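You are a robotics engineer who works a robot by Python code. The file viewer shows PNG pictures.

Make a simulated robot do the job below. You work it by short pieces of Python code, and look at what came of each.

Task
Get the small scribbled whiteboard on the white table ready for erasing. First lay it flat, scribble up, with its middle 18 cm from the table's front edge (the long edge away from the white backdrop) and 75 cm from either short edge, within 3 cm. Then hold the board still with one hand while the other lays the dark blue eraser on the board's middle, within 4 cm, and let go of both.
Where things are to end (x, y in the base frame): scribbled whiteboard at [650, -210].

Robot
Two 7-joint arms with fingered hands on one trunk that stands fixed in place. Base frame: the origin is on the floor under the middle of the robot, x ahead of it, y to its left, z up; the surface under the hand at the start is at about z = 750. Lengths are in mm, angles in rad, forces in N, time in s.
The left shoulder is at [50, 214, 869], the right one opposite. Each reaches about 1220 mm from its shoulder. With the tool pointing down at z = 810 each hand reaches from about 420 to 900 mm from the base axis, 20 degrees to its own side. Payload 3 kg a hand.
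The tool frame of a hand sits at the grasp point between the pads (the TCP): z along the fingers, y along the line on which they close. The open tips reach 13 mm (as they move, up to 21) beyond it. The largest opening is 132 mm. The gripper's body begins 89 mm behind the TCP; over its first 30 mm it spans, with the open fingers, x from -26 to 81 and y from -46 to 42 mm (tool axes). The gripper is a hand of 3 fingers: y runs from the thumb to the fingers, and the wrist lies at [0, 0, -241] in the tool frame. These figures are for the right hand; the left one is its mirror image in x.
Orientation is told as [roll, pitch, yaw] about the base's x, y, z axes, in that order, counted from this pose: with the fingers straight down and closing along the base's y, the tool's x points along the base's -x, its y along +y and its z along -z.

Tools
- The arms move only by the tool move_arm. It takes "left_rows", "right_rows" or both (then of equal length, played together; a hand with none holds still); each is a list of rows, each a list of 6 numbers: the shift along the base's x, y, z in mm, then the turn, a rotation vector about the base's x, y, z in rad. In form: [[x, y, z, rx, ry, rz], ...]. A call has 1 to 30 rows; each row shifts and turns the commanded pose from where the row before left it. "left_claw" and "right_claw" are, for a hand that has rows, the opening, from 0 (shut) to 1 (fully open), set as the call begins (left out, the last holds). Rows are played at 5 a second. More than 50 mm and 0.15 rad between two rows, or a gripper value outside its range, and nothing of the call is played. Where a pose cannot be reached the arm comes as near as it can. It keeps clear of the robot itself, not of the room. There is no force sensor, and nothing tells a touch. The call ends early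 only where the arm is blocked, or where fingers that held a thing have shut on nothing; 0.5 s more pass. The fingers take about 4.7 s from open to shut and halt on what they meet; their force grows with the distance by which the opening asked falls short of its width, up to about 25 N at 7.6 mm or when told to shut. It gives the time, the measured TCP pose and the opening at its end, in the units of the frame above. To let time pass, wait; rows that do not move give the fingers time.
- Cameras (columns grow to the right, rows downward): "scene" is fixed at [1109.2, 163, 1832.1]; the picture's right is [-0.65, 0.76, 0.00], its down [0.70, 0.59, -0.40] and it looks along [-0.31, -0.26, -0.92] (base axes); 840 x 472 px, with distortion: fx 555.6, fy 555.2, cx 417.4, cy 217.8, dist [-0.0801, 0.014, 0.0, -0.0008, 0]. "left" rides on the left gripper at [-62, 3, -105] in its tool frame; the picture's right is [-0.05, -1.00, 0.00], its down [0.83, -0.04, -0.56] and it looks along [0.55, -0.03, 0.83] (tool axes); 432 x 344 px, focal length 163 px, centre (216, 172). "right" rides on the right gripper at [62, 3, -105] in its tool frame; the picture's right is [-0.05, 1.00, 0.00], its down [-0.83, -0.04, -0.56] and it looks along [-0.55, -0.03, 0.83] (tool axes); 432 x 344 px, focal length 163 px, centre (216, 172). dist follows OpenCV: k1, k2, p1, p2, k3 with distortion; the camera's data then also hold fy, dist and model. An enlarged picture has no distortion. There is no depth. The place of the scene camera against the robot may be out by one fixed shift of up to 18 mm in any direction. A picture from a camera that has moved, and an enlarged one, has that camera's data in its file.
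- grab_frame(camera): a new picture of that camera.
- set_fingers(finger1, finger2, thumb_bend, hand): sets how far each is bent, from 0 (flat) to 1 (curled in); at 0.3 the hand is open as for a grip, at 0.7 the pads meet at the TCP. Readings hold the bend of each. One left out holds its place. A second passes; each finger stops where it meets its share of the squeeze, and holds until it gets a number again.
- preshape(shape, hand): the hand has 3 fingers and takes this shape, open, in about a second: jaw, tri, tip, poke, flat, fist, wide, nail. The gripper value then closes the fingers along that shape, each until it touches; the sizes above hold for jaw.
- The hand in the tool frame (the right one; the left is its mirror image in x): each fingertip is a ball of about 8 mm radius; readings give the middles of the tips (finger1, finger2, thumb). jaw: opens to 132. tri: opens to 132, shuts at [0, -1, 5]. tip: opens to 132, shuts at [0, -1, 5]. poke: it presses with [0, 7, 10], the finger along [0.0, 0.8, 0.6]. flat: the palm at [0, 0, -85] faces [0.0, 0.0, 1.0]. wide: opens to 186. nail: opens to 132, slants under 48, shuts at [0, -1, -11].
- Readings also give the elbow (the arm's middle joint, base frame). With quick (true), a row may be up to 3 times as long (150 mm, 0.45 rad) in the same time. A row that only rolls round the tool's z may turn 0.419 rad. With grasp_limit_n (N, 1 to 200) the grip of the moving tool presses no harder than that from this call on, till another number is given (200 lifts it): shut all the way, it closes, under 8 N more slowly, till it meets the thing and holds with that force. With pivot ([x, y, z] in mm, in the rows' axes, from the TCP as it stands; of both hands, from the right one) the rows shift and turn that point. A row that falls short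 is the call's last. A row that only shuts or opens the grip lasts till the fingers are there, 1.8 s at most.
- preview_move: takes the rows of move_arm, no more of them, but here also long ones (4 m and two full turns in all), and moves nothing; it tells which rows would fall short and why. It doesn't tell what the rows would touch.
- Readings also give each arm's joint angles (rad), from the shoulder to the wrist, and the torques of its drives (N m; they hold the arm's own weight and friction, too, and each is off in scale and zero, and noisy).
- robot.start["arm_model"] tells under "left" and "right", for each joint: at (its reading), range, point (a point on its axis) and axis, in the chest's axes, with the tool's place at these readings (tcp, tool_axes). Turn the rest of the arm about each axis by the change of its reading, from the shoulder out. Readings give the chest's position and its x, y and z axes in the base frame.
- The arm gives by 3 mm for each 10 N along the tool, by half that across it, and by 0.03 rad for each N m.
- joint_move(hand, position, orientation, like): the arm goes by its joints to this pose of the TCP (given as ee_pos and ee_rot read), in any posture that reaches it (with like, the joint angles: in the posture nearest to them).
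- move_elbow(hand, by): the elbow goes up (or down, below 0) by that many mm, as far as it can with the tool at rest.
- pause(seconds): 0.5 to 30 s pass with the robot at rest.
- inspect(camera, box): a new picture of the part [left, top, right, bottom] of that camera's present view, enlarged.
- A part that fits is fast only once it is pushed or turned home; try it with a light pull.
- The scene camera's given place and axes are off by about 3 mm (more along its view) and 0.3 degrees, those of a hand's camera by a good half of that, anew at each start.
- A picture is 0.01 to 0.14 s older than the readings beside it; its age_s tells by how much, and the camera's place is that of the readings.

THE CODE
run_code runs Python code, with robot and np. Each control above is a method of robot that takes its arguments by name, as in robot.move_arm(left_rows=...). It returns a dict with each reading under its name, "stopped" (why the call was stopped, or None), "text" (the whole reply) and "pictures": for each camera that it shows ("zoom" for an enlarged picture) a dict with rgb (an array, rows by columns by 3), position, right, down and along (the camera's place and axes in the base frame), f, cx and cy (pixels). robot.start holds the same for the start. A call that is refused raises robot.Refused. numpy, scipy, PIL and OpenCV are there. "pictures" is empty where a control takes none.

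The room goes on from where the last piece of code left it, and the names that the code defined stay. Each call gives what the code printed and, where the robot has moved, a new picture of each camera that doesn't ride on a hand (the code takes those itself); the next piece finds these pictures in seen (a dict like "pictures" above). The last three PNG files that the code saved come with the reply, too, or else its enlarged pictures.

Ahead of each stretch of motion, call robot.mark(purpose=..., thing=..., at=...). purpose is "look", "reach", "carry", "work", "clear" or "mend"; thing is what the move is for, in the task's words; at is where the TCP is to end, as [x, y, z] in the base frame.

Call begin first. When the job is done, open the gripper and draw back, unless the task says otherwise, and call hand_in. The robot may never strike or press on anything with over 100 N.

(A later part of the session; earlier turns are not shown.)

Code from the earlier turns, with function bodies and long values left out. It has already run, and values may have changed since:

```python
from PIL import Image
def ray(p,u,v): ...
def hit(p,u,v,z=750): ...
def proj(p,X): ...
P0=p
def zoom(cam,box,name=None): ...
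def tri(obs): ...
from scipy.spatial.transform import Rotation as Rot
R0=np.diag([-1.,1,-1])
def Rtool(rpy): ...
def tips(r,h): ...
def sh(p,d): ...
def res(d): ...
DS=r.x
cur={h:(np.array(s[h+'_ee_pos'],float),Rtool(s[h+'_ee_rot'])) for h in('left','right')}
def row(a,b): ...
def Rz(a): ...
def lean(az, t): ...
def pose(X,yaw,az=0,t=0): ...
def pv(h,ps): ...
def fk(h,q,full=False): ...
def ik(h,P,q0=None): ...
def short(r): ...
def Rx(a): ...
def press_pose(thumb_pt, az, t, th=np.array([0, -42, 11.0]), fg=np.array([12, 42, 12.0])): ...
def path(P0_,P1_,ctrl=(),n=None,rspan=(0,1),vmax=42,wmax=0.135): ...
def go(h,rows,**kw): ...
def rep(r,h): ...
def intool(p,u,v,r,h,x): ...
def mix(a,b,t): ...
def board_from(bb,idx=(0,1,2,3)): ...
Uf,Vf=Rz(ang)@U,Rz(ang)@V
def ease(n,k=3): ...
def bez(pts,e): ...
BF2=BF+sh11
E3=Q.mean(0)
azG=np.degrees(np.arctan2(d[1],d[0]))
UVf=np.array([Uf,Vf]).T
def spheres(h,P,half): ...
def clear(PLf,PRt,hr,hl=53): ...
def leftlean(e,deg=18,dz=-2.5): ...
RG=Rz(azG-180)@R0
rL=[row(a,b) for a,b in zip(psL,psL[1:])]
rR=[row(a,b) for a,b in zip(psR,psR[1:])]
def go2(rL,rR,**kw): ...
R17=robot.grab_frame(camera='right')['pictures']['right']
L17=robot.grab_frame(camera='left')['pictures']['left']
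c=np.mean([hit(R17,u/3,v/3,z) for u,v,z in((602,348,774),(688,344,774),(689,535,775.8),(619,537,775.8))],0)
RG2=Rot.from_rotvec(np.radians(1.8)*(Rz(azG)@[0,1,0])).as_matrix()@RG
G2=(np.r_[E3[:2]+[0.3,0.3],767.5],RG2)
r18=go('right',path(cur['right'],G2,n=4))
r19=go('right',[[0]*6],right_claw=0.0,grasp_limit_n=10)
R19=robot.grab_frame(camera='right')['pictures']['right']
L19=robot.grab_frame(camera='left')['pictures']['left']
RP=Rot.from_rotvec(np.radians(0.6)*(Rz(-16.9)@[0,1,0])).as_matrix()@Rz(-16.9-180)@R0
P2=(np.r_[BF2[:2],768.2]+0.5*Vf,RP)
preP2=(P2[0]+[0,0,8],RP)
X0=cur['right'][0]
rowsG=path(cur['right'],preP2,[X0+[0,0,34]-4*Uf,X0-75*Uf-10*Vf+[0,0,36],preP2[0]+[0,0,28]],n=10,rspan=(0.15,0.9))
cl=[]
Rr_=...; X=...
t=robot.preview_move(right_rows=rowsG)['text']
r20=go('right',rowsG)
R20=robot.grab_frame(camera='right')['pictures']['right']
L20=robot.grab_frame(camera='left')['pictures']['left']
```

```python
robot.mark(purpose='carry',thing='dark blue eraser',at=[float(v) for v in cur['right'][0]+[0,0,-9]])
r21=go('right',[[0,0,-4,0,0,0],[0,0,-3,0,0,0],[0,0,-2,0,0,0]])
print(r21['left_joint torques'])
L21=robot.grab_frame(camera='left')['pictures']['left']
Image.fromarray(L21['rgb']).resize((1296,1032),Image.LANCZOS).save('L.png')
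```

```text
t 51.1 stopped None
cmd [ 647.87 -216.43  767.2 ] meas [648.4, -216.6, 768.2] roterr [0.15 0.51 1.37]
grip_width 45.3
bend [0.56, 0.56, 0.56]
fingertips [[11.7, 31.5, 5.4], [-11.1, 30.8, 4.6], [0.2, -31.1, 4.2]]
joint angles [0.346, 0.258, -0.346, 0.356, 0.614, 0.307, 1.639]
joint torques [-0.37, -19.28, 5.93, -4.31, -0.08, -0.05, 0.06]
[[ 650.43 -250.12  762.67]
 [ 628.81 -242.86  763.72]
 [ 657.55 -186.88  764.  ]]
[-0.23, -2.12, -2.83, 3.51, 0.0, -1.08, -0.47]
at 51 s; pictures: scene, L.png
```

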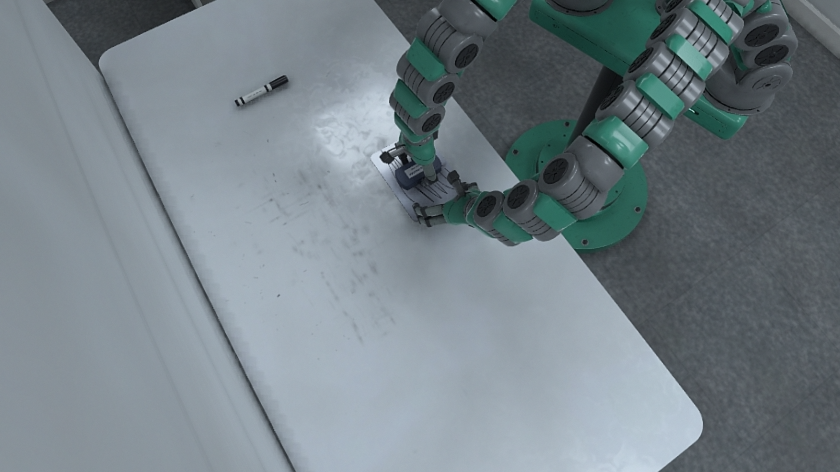

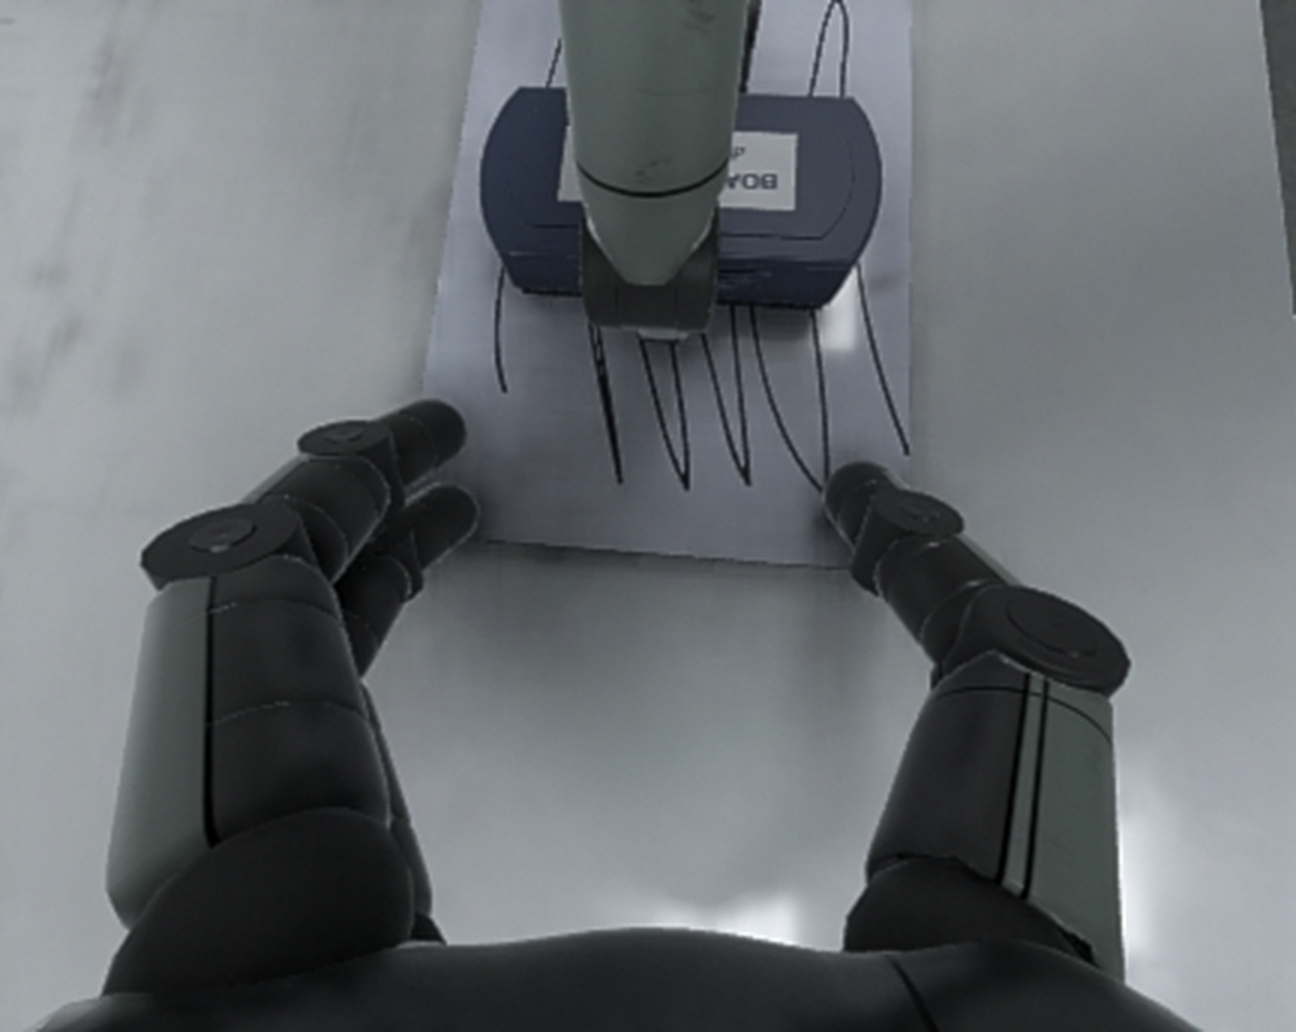

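```python
robot.mark(purpose='carry',thing='dark blue eraser',at=[float(v) for v in cur['right'][0]+[0,0,-2]])
r22=go('right',[[0,0,-2,0,0,0]])
touch=r22['right_joint torques'][1]+18.8+r22['right_joint torques'][3]+4.4;print('touch',touch)
if touch>3:
    robot.mark(purpose='clear',thing='dark blue eraser',at=[float(v) for v in cur['right'][0]])
    r23=go('right',[[0]*6],right_claw=0.56)
    print(r23['left_joint torques'])
R23=robot.grab_frame(camera='right')['pictures']['right']
Image.fromarray(R23['rgb']).resize((1296,1032),Image.LANCZOS).save('R.png')
```

```text
t 51.6 stopped None
cmd [ 647.87 -216.43  765.2 ] meas [647.9, -216.3, 766.0] roterr [-3.96  0.71 -0.59]
grip_width 45.2
bend [0.56, 0.56, 0.56]
fingertips [[11.7, 31.5, 5.4], [-11.1, 30.8, 4.6], [0.2, -31.1, 4.2]]
joint angles [0.346, 0.258, -0.347, 0.356, 0.613, 0.307, 1.642]
joint torques [-0.77, -9.32, 4.18, -0.03, 0.12, -0.43, 0.06]
[[ 649.86 -249.85  760.61]
 [ 628.26 -242.54  761.63]
 [ 657.1  -186.61  761.67]]
touch 13.850000000000001
t 54.3 stopped None
cmd [ 647.87 -216.43  765.2 ] meas [649.4, -216.3, 766.8] roterr [-6.46 -0.62  0.42]
grip_width 60.5
bend [0.51, 0.51, 0.52]
fingertips [[12.2, 40.5, 4.9], [-11.9, 39.2, 5.4], [0.2, -36.4, 3.5]]
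joint angles [0.347, 0.26, -0.349, 0.354, 0.611, 0.307, 1.646]
joint torques [-0.66, -10.8, 5.34, -0.76, 0.11, 0.24, 0.11]
[[ 649.27 -258.61  762.05]
 [ 626.58 -250.37  761.73]
 [ 660.13 -181.54  763.08]]
[-0.02, -4.19, -2.55, -0.41, 0.05, -0.83, -0.5]
at 55 s; pictures: scene, R.png
```

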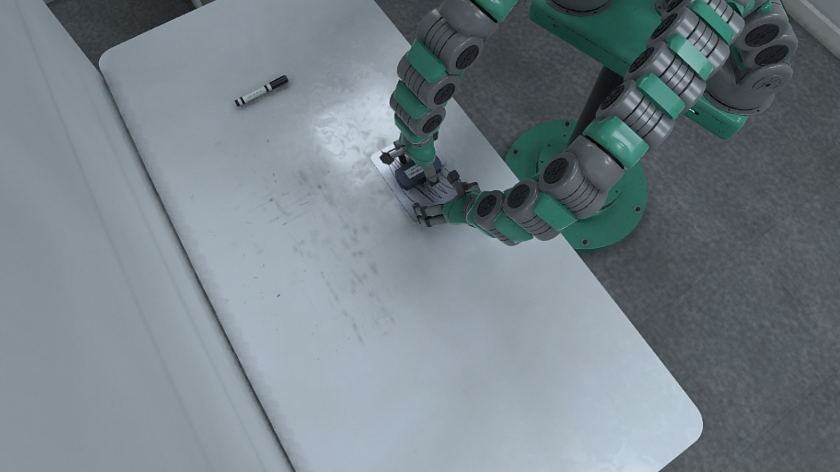

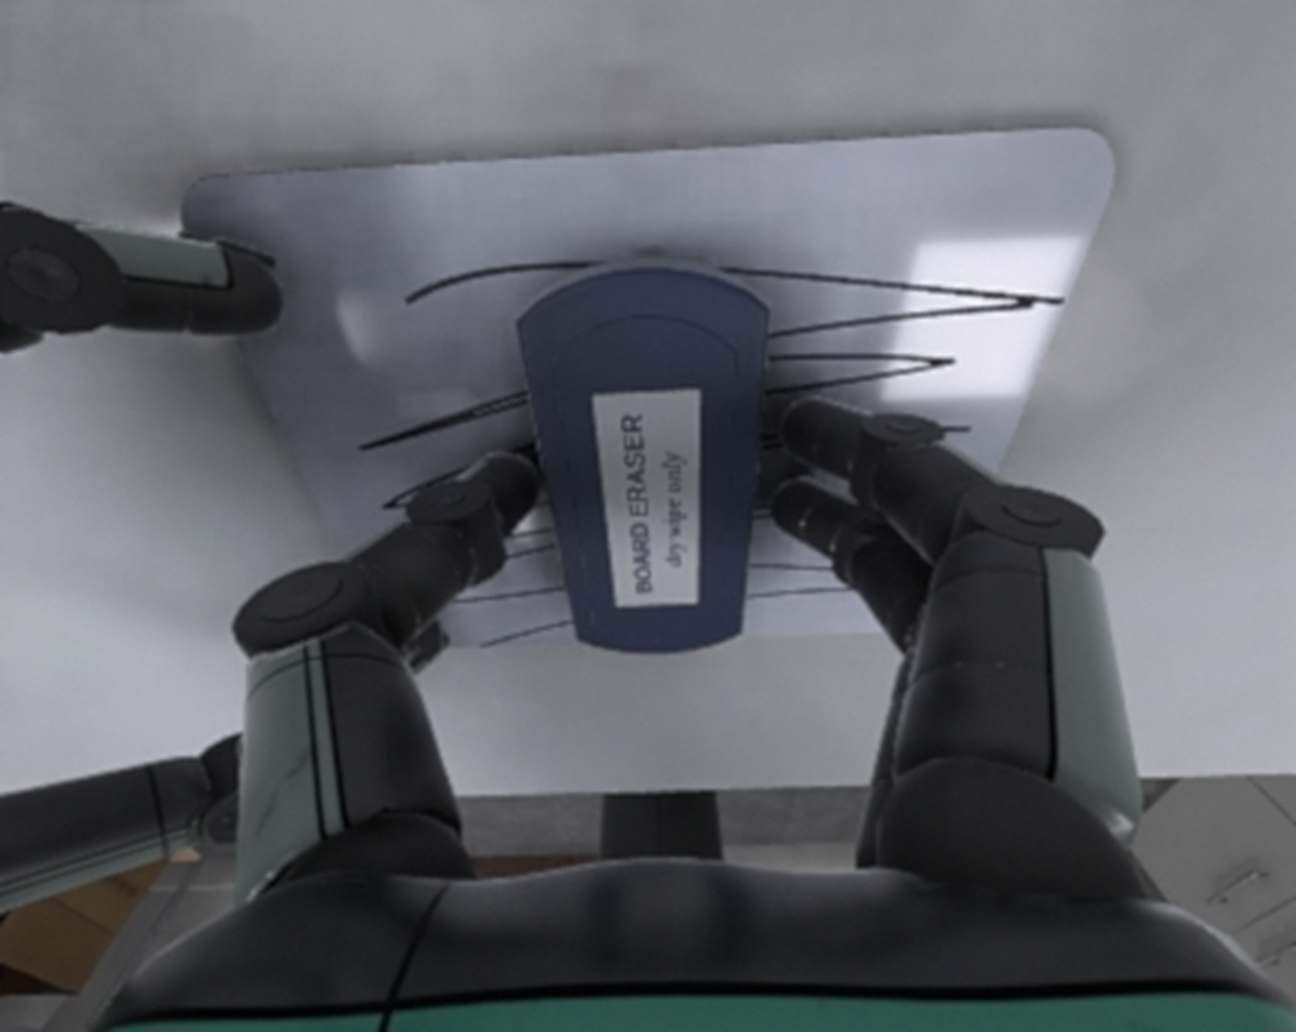

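```python
XR=cur['right'][0];XL=cur['left'][0]
endR=(XR+[0,0,150]-90*Uf,cur['right'][1]);endL=(XL+[0,0,120]+100*Uf,cur['left'][1])
rR=path(cur['right'],endR,[XR+[0,0,35],XR+[0,0,130]],n=9)+[[0.]*6]*2
rL=[[0.]*6]*3+path(cur['left'],endL,[XL+[0,0,35],XL+[0,0,90]+40*Uf],n=8)
print(len(rR),len(rL))
a=cur['left'][0]+np.cumsum(rL,0)[:,:3];b=XR+np.cumsum(rR,0)[:,:3]
cl=[clear((p_,cur['left'][1]),(q_,cur['right'][1]),50) for p_,q_ in zip(a,b)];print(cl,[((q_-XR)@Uf,q_[2]) for q_ in b[:4]])
t=robot.preview_move(left_rows=rL,right_rows=rR)['text'];print(t)
assert t.startswith('every') and min(cl)>10
robot.mark(purpose='clear',thing='dark blue eraser and scribbled whiteboard',at=[float(v) for v in endR[0]])
r24=go2(rL,rR,right_claw=0.62)
K24=zoom('scene',[345,120,495,230]);Image.fromarray(K24['rgb']).resize((1680,950),Image.LANCZOS).save('a.png')
```

```text
11 11
[38, 40, 35, 33, 44, 68, 104, 144, 175, 192, 202] [(np.float64(-0.020613337376279302), np.float64(772.2666862584031)), (np.float64(-0.367385076845972), np.float64(786.0258090232937)), (np.float64(-2.087888024092339), np.float64(806.6527229080932)), (np.float64(-6.989158706091248), np.float64(832.2720961533867))]
every row is in reach
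left fingertips at the last pose, as now bent (base frame): [[749.0, -65.0, 895.0], [756.0, -47.0, 880.0], [650.0, -27.0, 881.0]]
right fingertips at the last pose, as now bent (base frame): [[621.0, -347.0, 910.0], [598.0, -340.0, 910.0], [635.0, -260.0, 911.0]]
t 57.1 stopped None
cmd [702.28 -38.73 887.87] meas [701.9, -40.5, 885.6] roterr [ 1.2   2.03 -0.04]
grip_width 91.1
bend [0.43, 0.43, 0.43]
fingertips [[-11.4, 52.8, 6.0], [11.7, 53.8, 5.9], [-0.7, -54.0, 3.3]]
joint angles [-0.724, 0.332, 0.483, 0.152, 0.236, 0.515, -0.422]
joint torques [-0.36, -15.5, -5.57, -3.38, 1.63, -0.08, -0.42]
[[749.42 -65.96 892.52]
 [755.84 -49.82 877.26]
 [649.26 -29.43 879.76]]
t 57.1 stopped None
cmd [ 621.69 -302.54  915.2 ] meas [621.6, -301.8, 915.9] roterr [1.11 0.22 2.36]
grip_width 84.0
bend [0.45, 0.45, 0.44]
fingertips [[12.4, 48.7, 5.0], [-12.0, 50.2, 4.8], [0.0, -50.4, 5.0]]
joint angles [0.45, 0.182, -0.274, 0.347, 0.501, 0.4, 1.518]
joint torques [-0.56, -17.54, 5.91, -4.42, -0.17, -0.13, 0.18]
[[ 619.37 -351.99  910.72]
 [ 595.58 -346.39  911.18]
 [ 636.09 -253.52  910.95]]
at 57 s; pictures: scene, a.png
```

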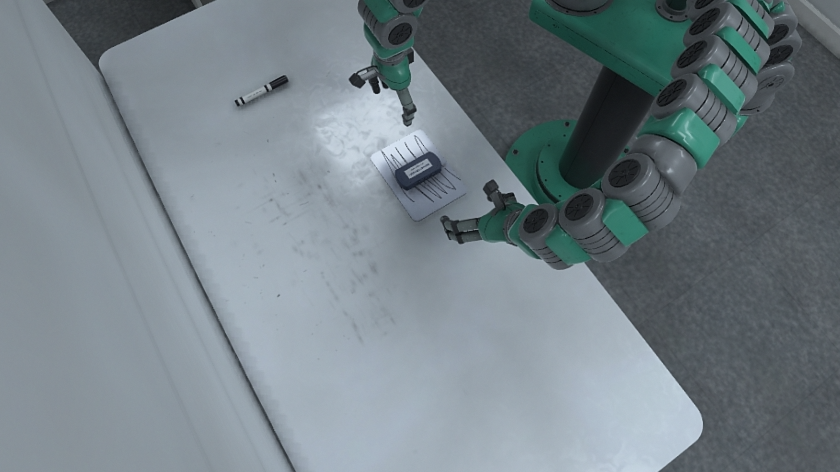

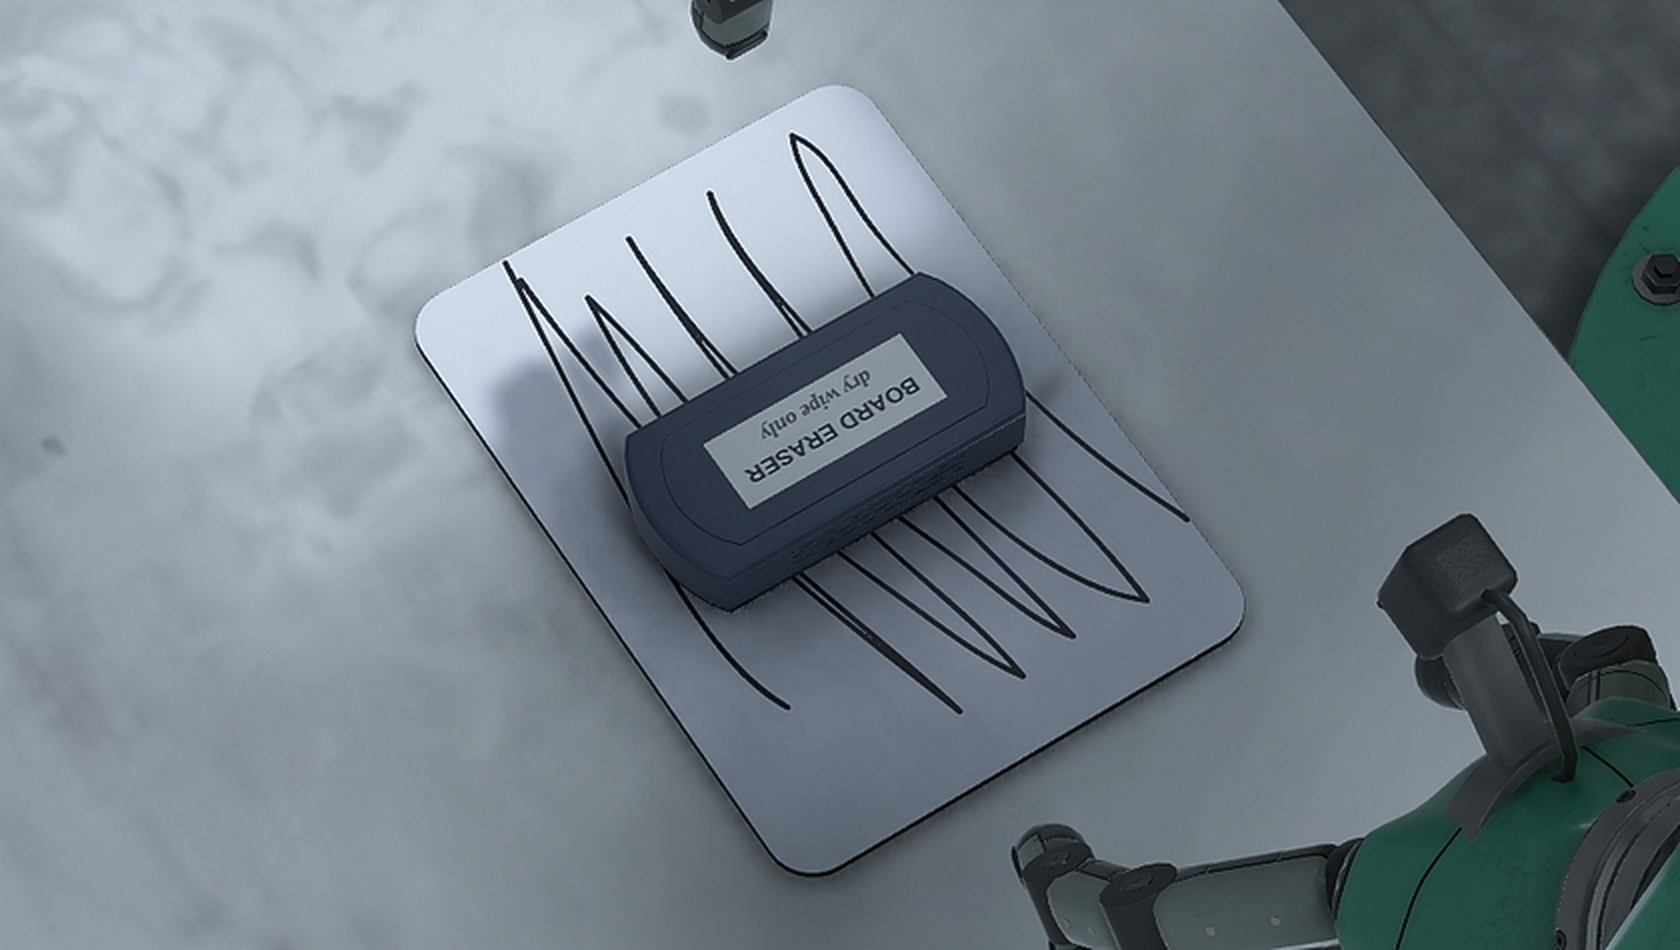

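```python
Kc=sh(K24,DS)
Bc=np.mean([hit(Kc,u/2,v/2,752.7) for u,v in((400,318),(848,70),(1262,618),(797,888))],0)
Ec=np.mean([hit(Kc,u/2,v/2,775.5) for u,v in((704,443),(900,333),(947,396),(749,508))],0)
print('board',Bc,'off target',np.linalg.norm(Bc[:2]-[650,-210]),'eraser',Ec,'off middle',np.linalg.norm((Ec-Bc)[:2]))
print('front',(Bc[:2]-[495.8,-88.5])@[.954,-.3005],'left',([751.9,546.2]-Bc[:2])@[.3005,.954],'right',(Bc[:2]-[650,-1000.2])@[.3005,.954])
def dark(im):
    m=im[65:115,225:295].mean(2)<60;return np.argwhere(m).mean(0)
print('marker px',dark(P0['rgb']),dark(seen['scene']['rgb']))
```

```text
board [ 648.69 -216.37  752.7 ] off target 6.504581139528623 eraser [ 647.96 -216.6   775.5 ] off middle 0.7657927397634541
front 184.28617889739314 left 758.5072353441238 right 747.3793146558761
marker px [20.63 46.36] [20.87 46.04]
at 57 s; pictures: none, as the robot has not moved
```

Request:
hand_in()

```text
Handed in.
```

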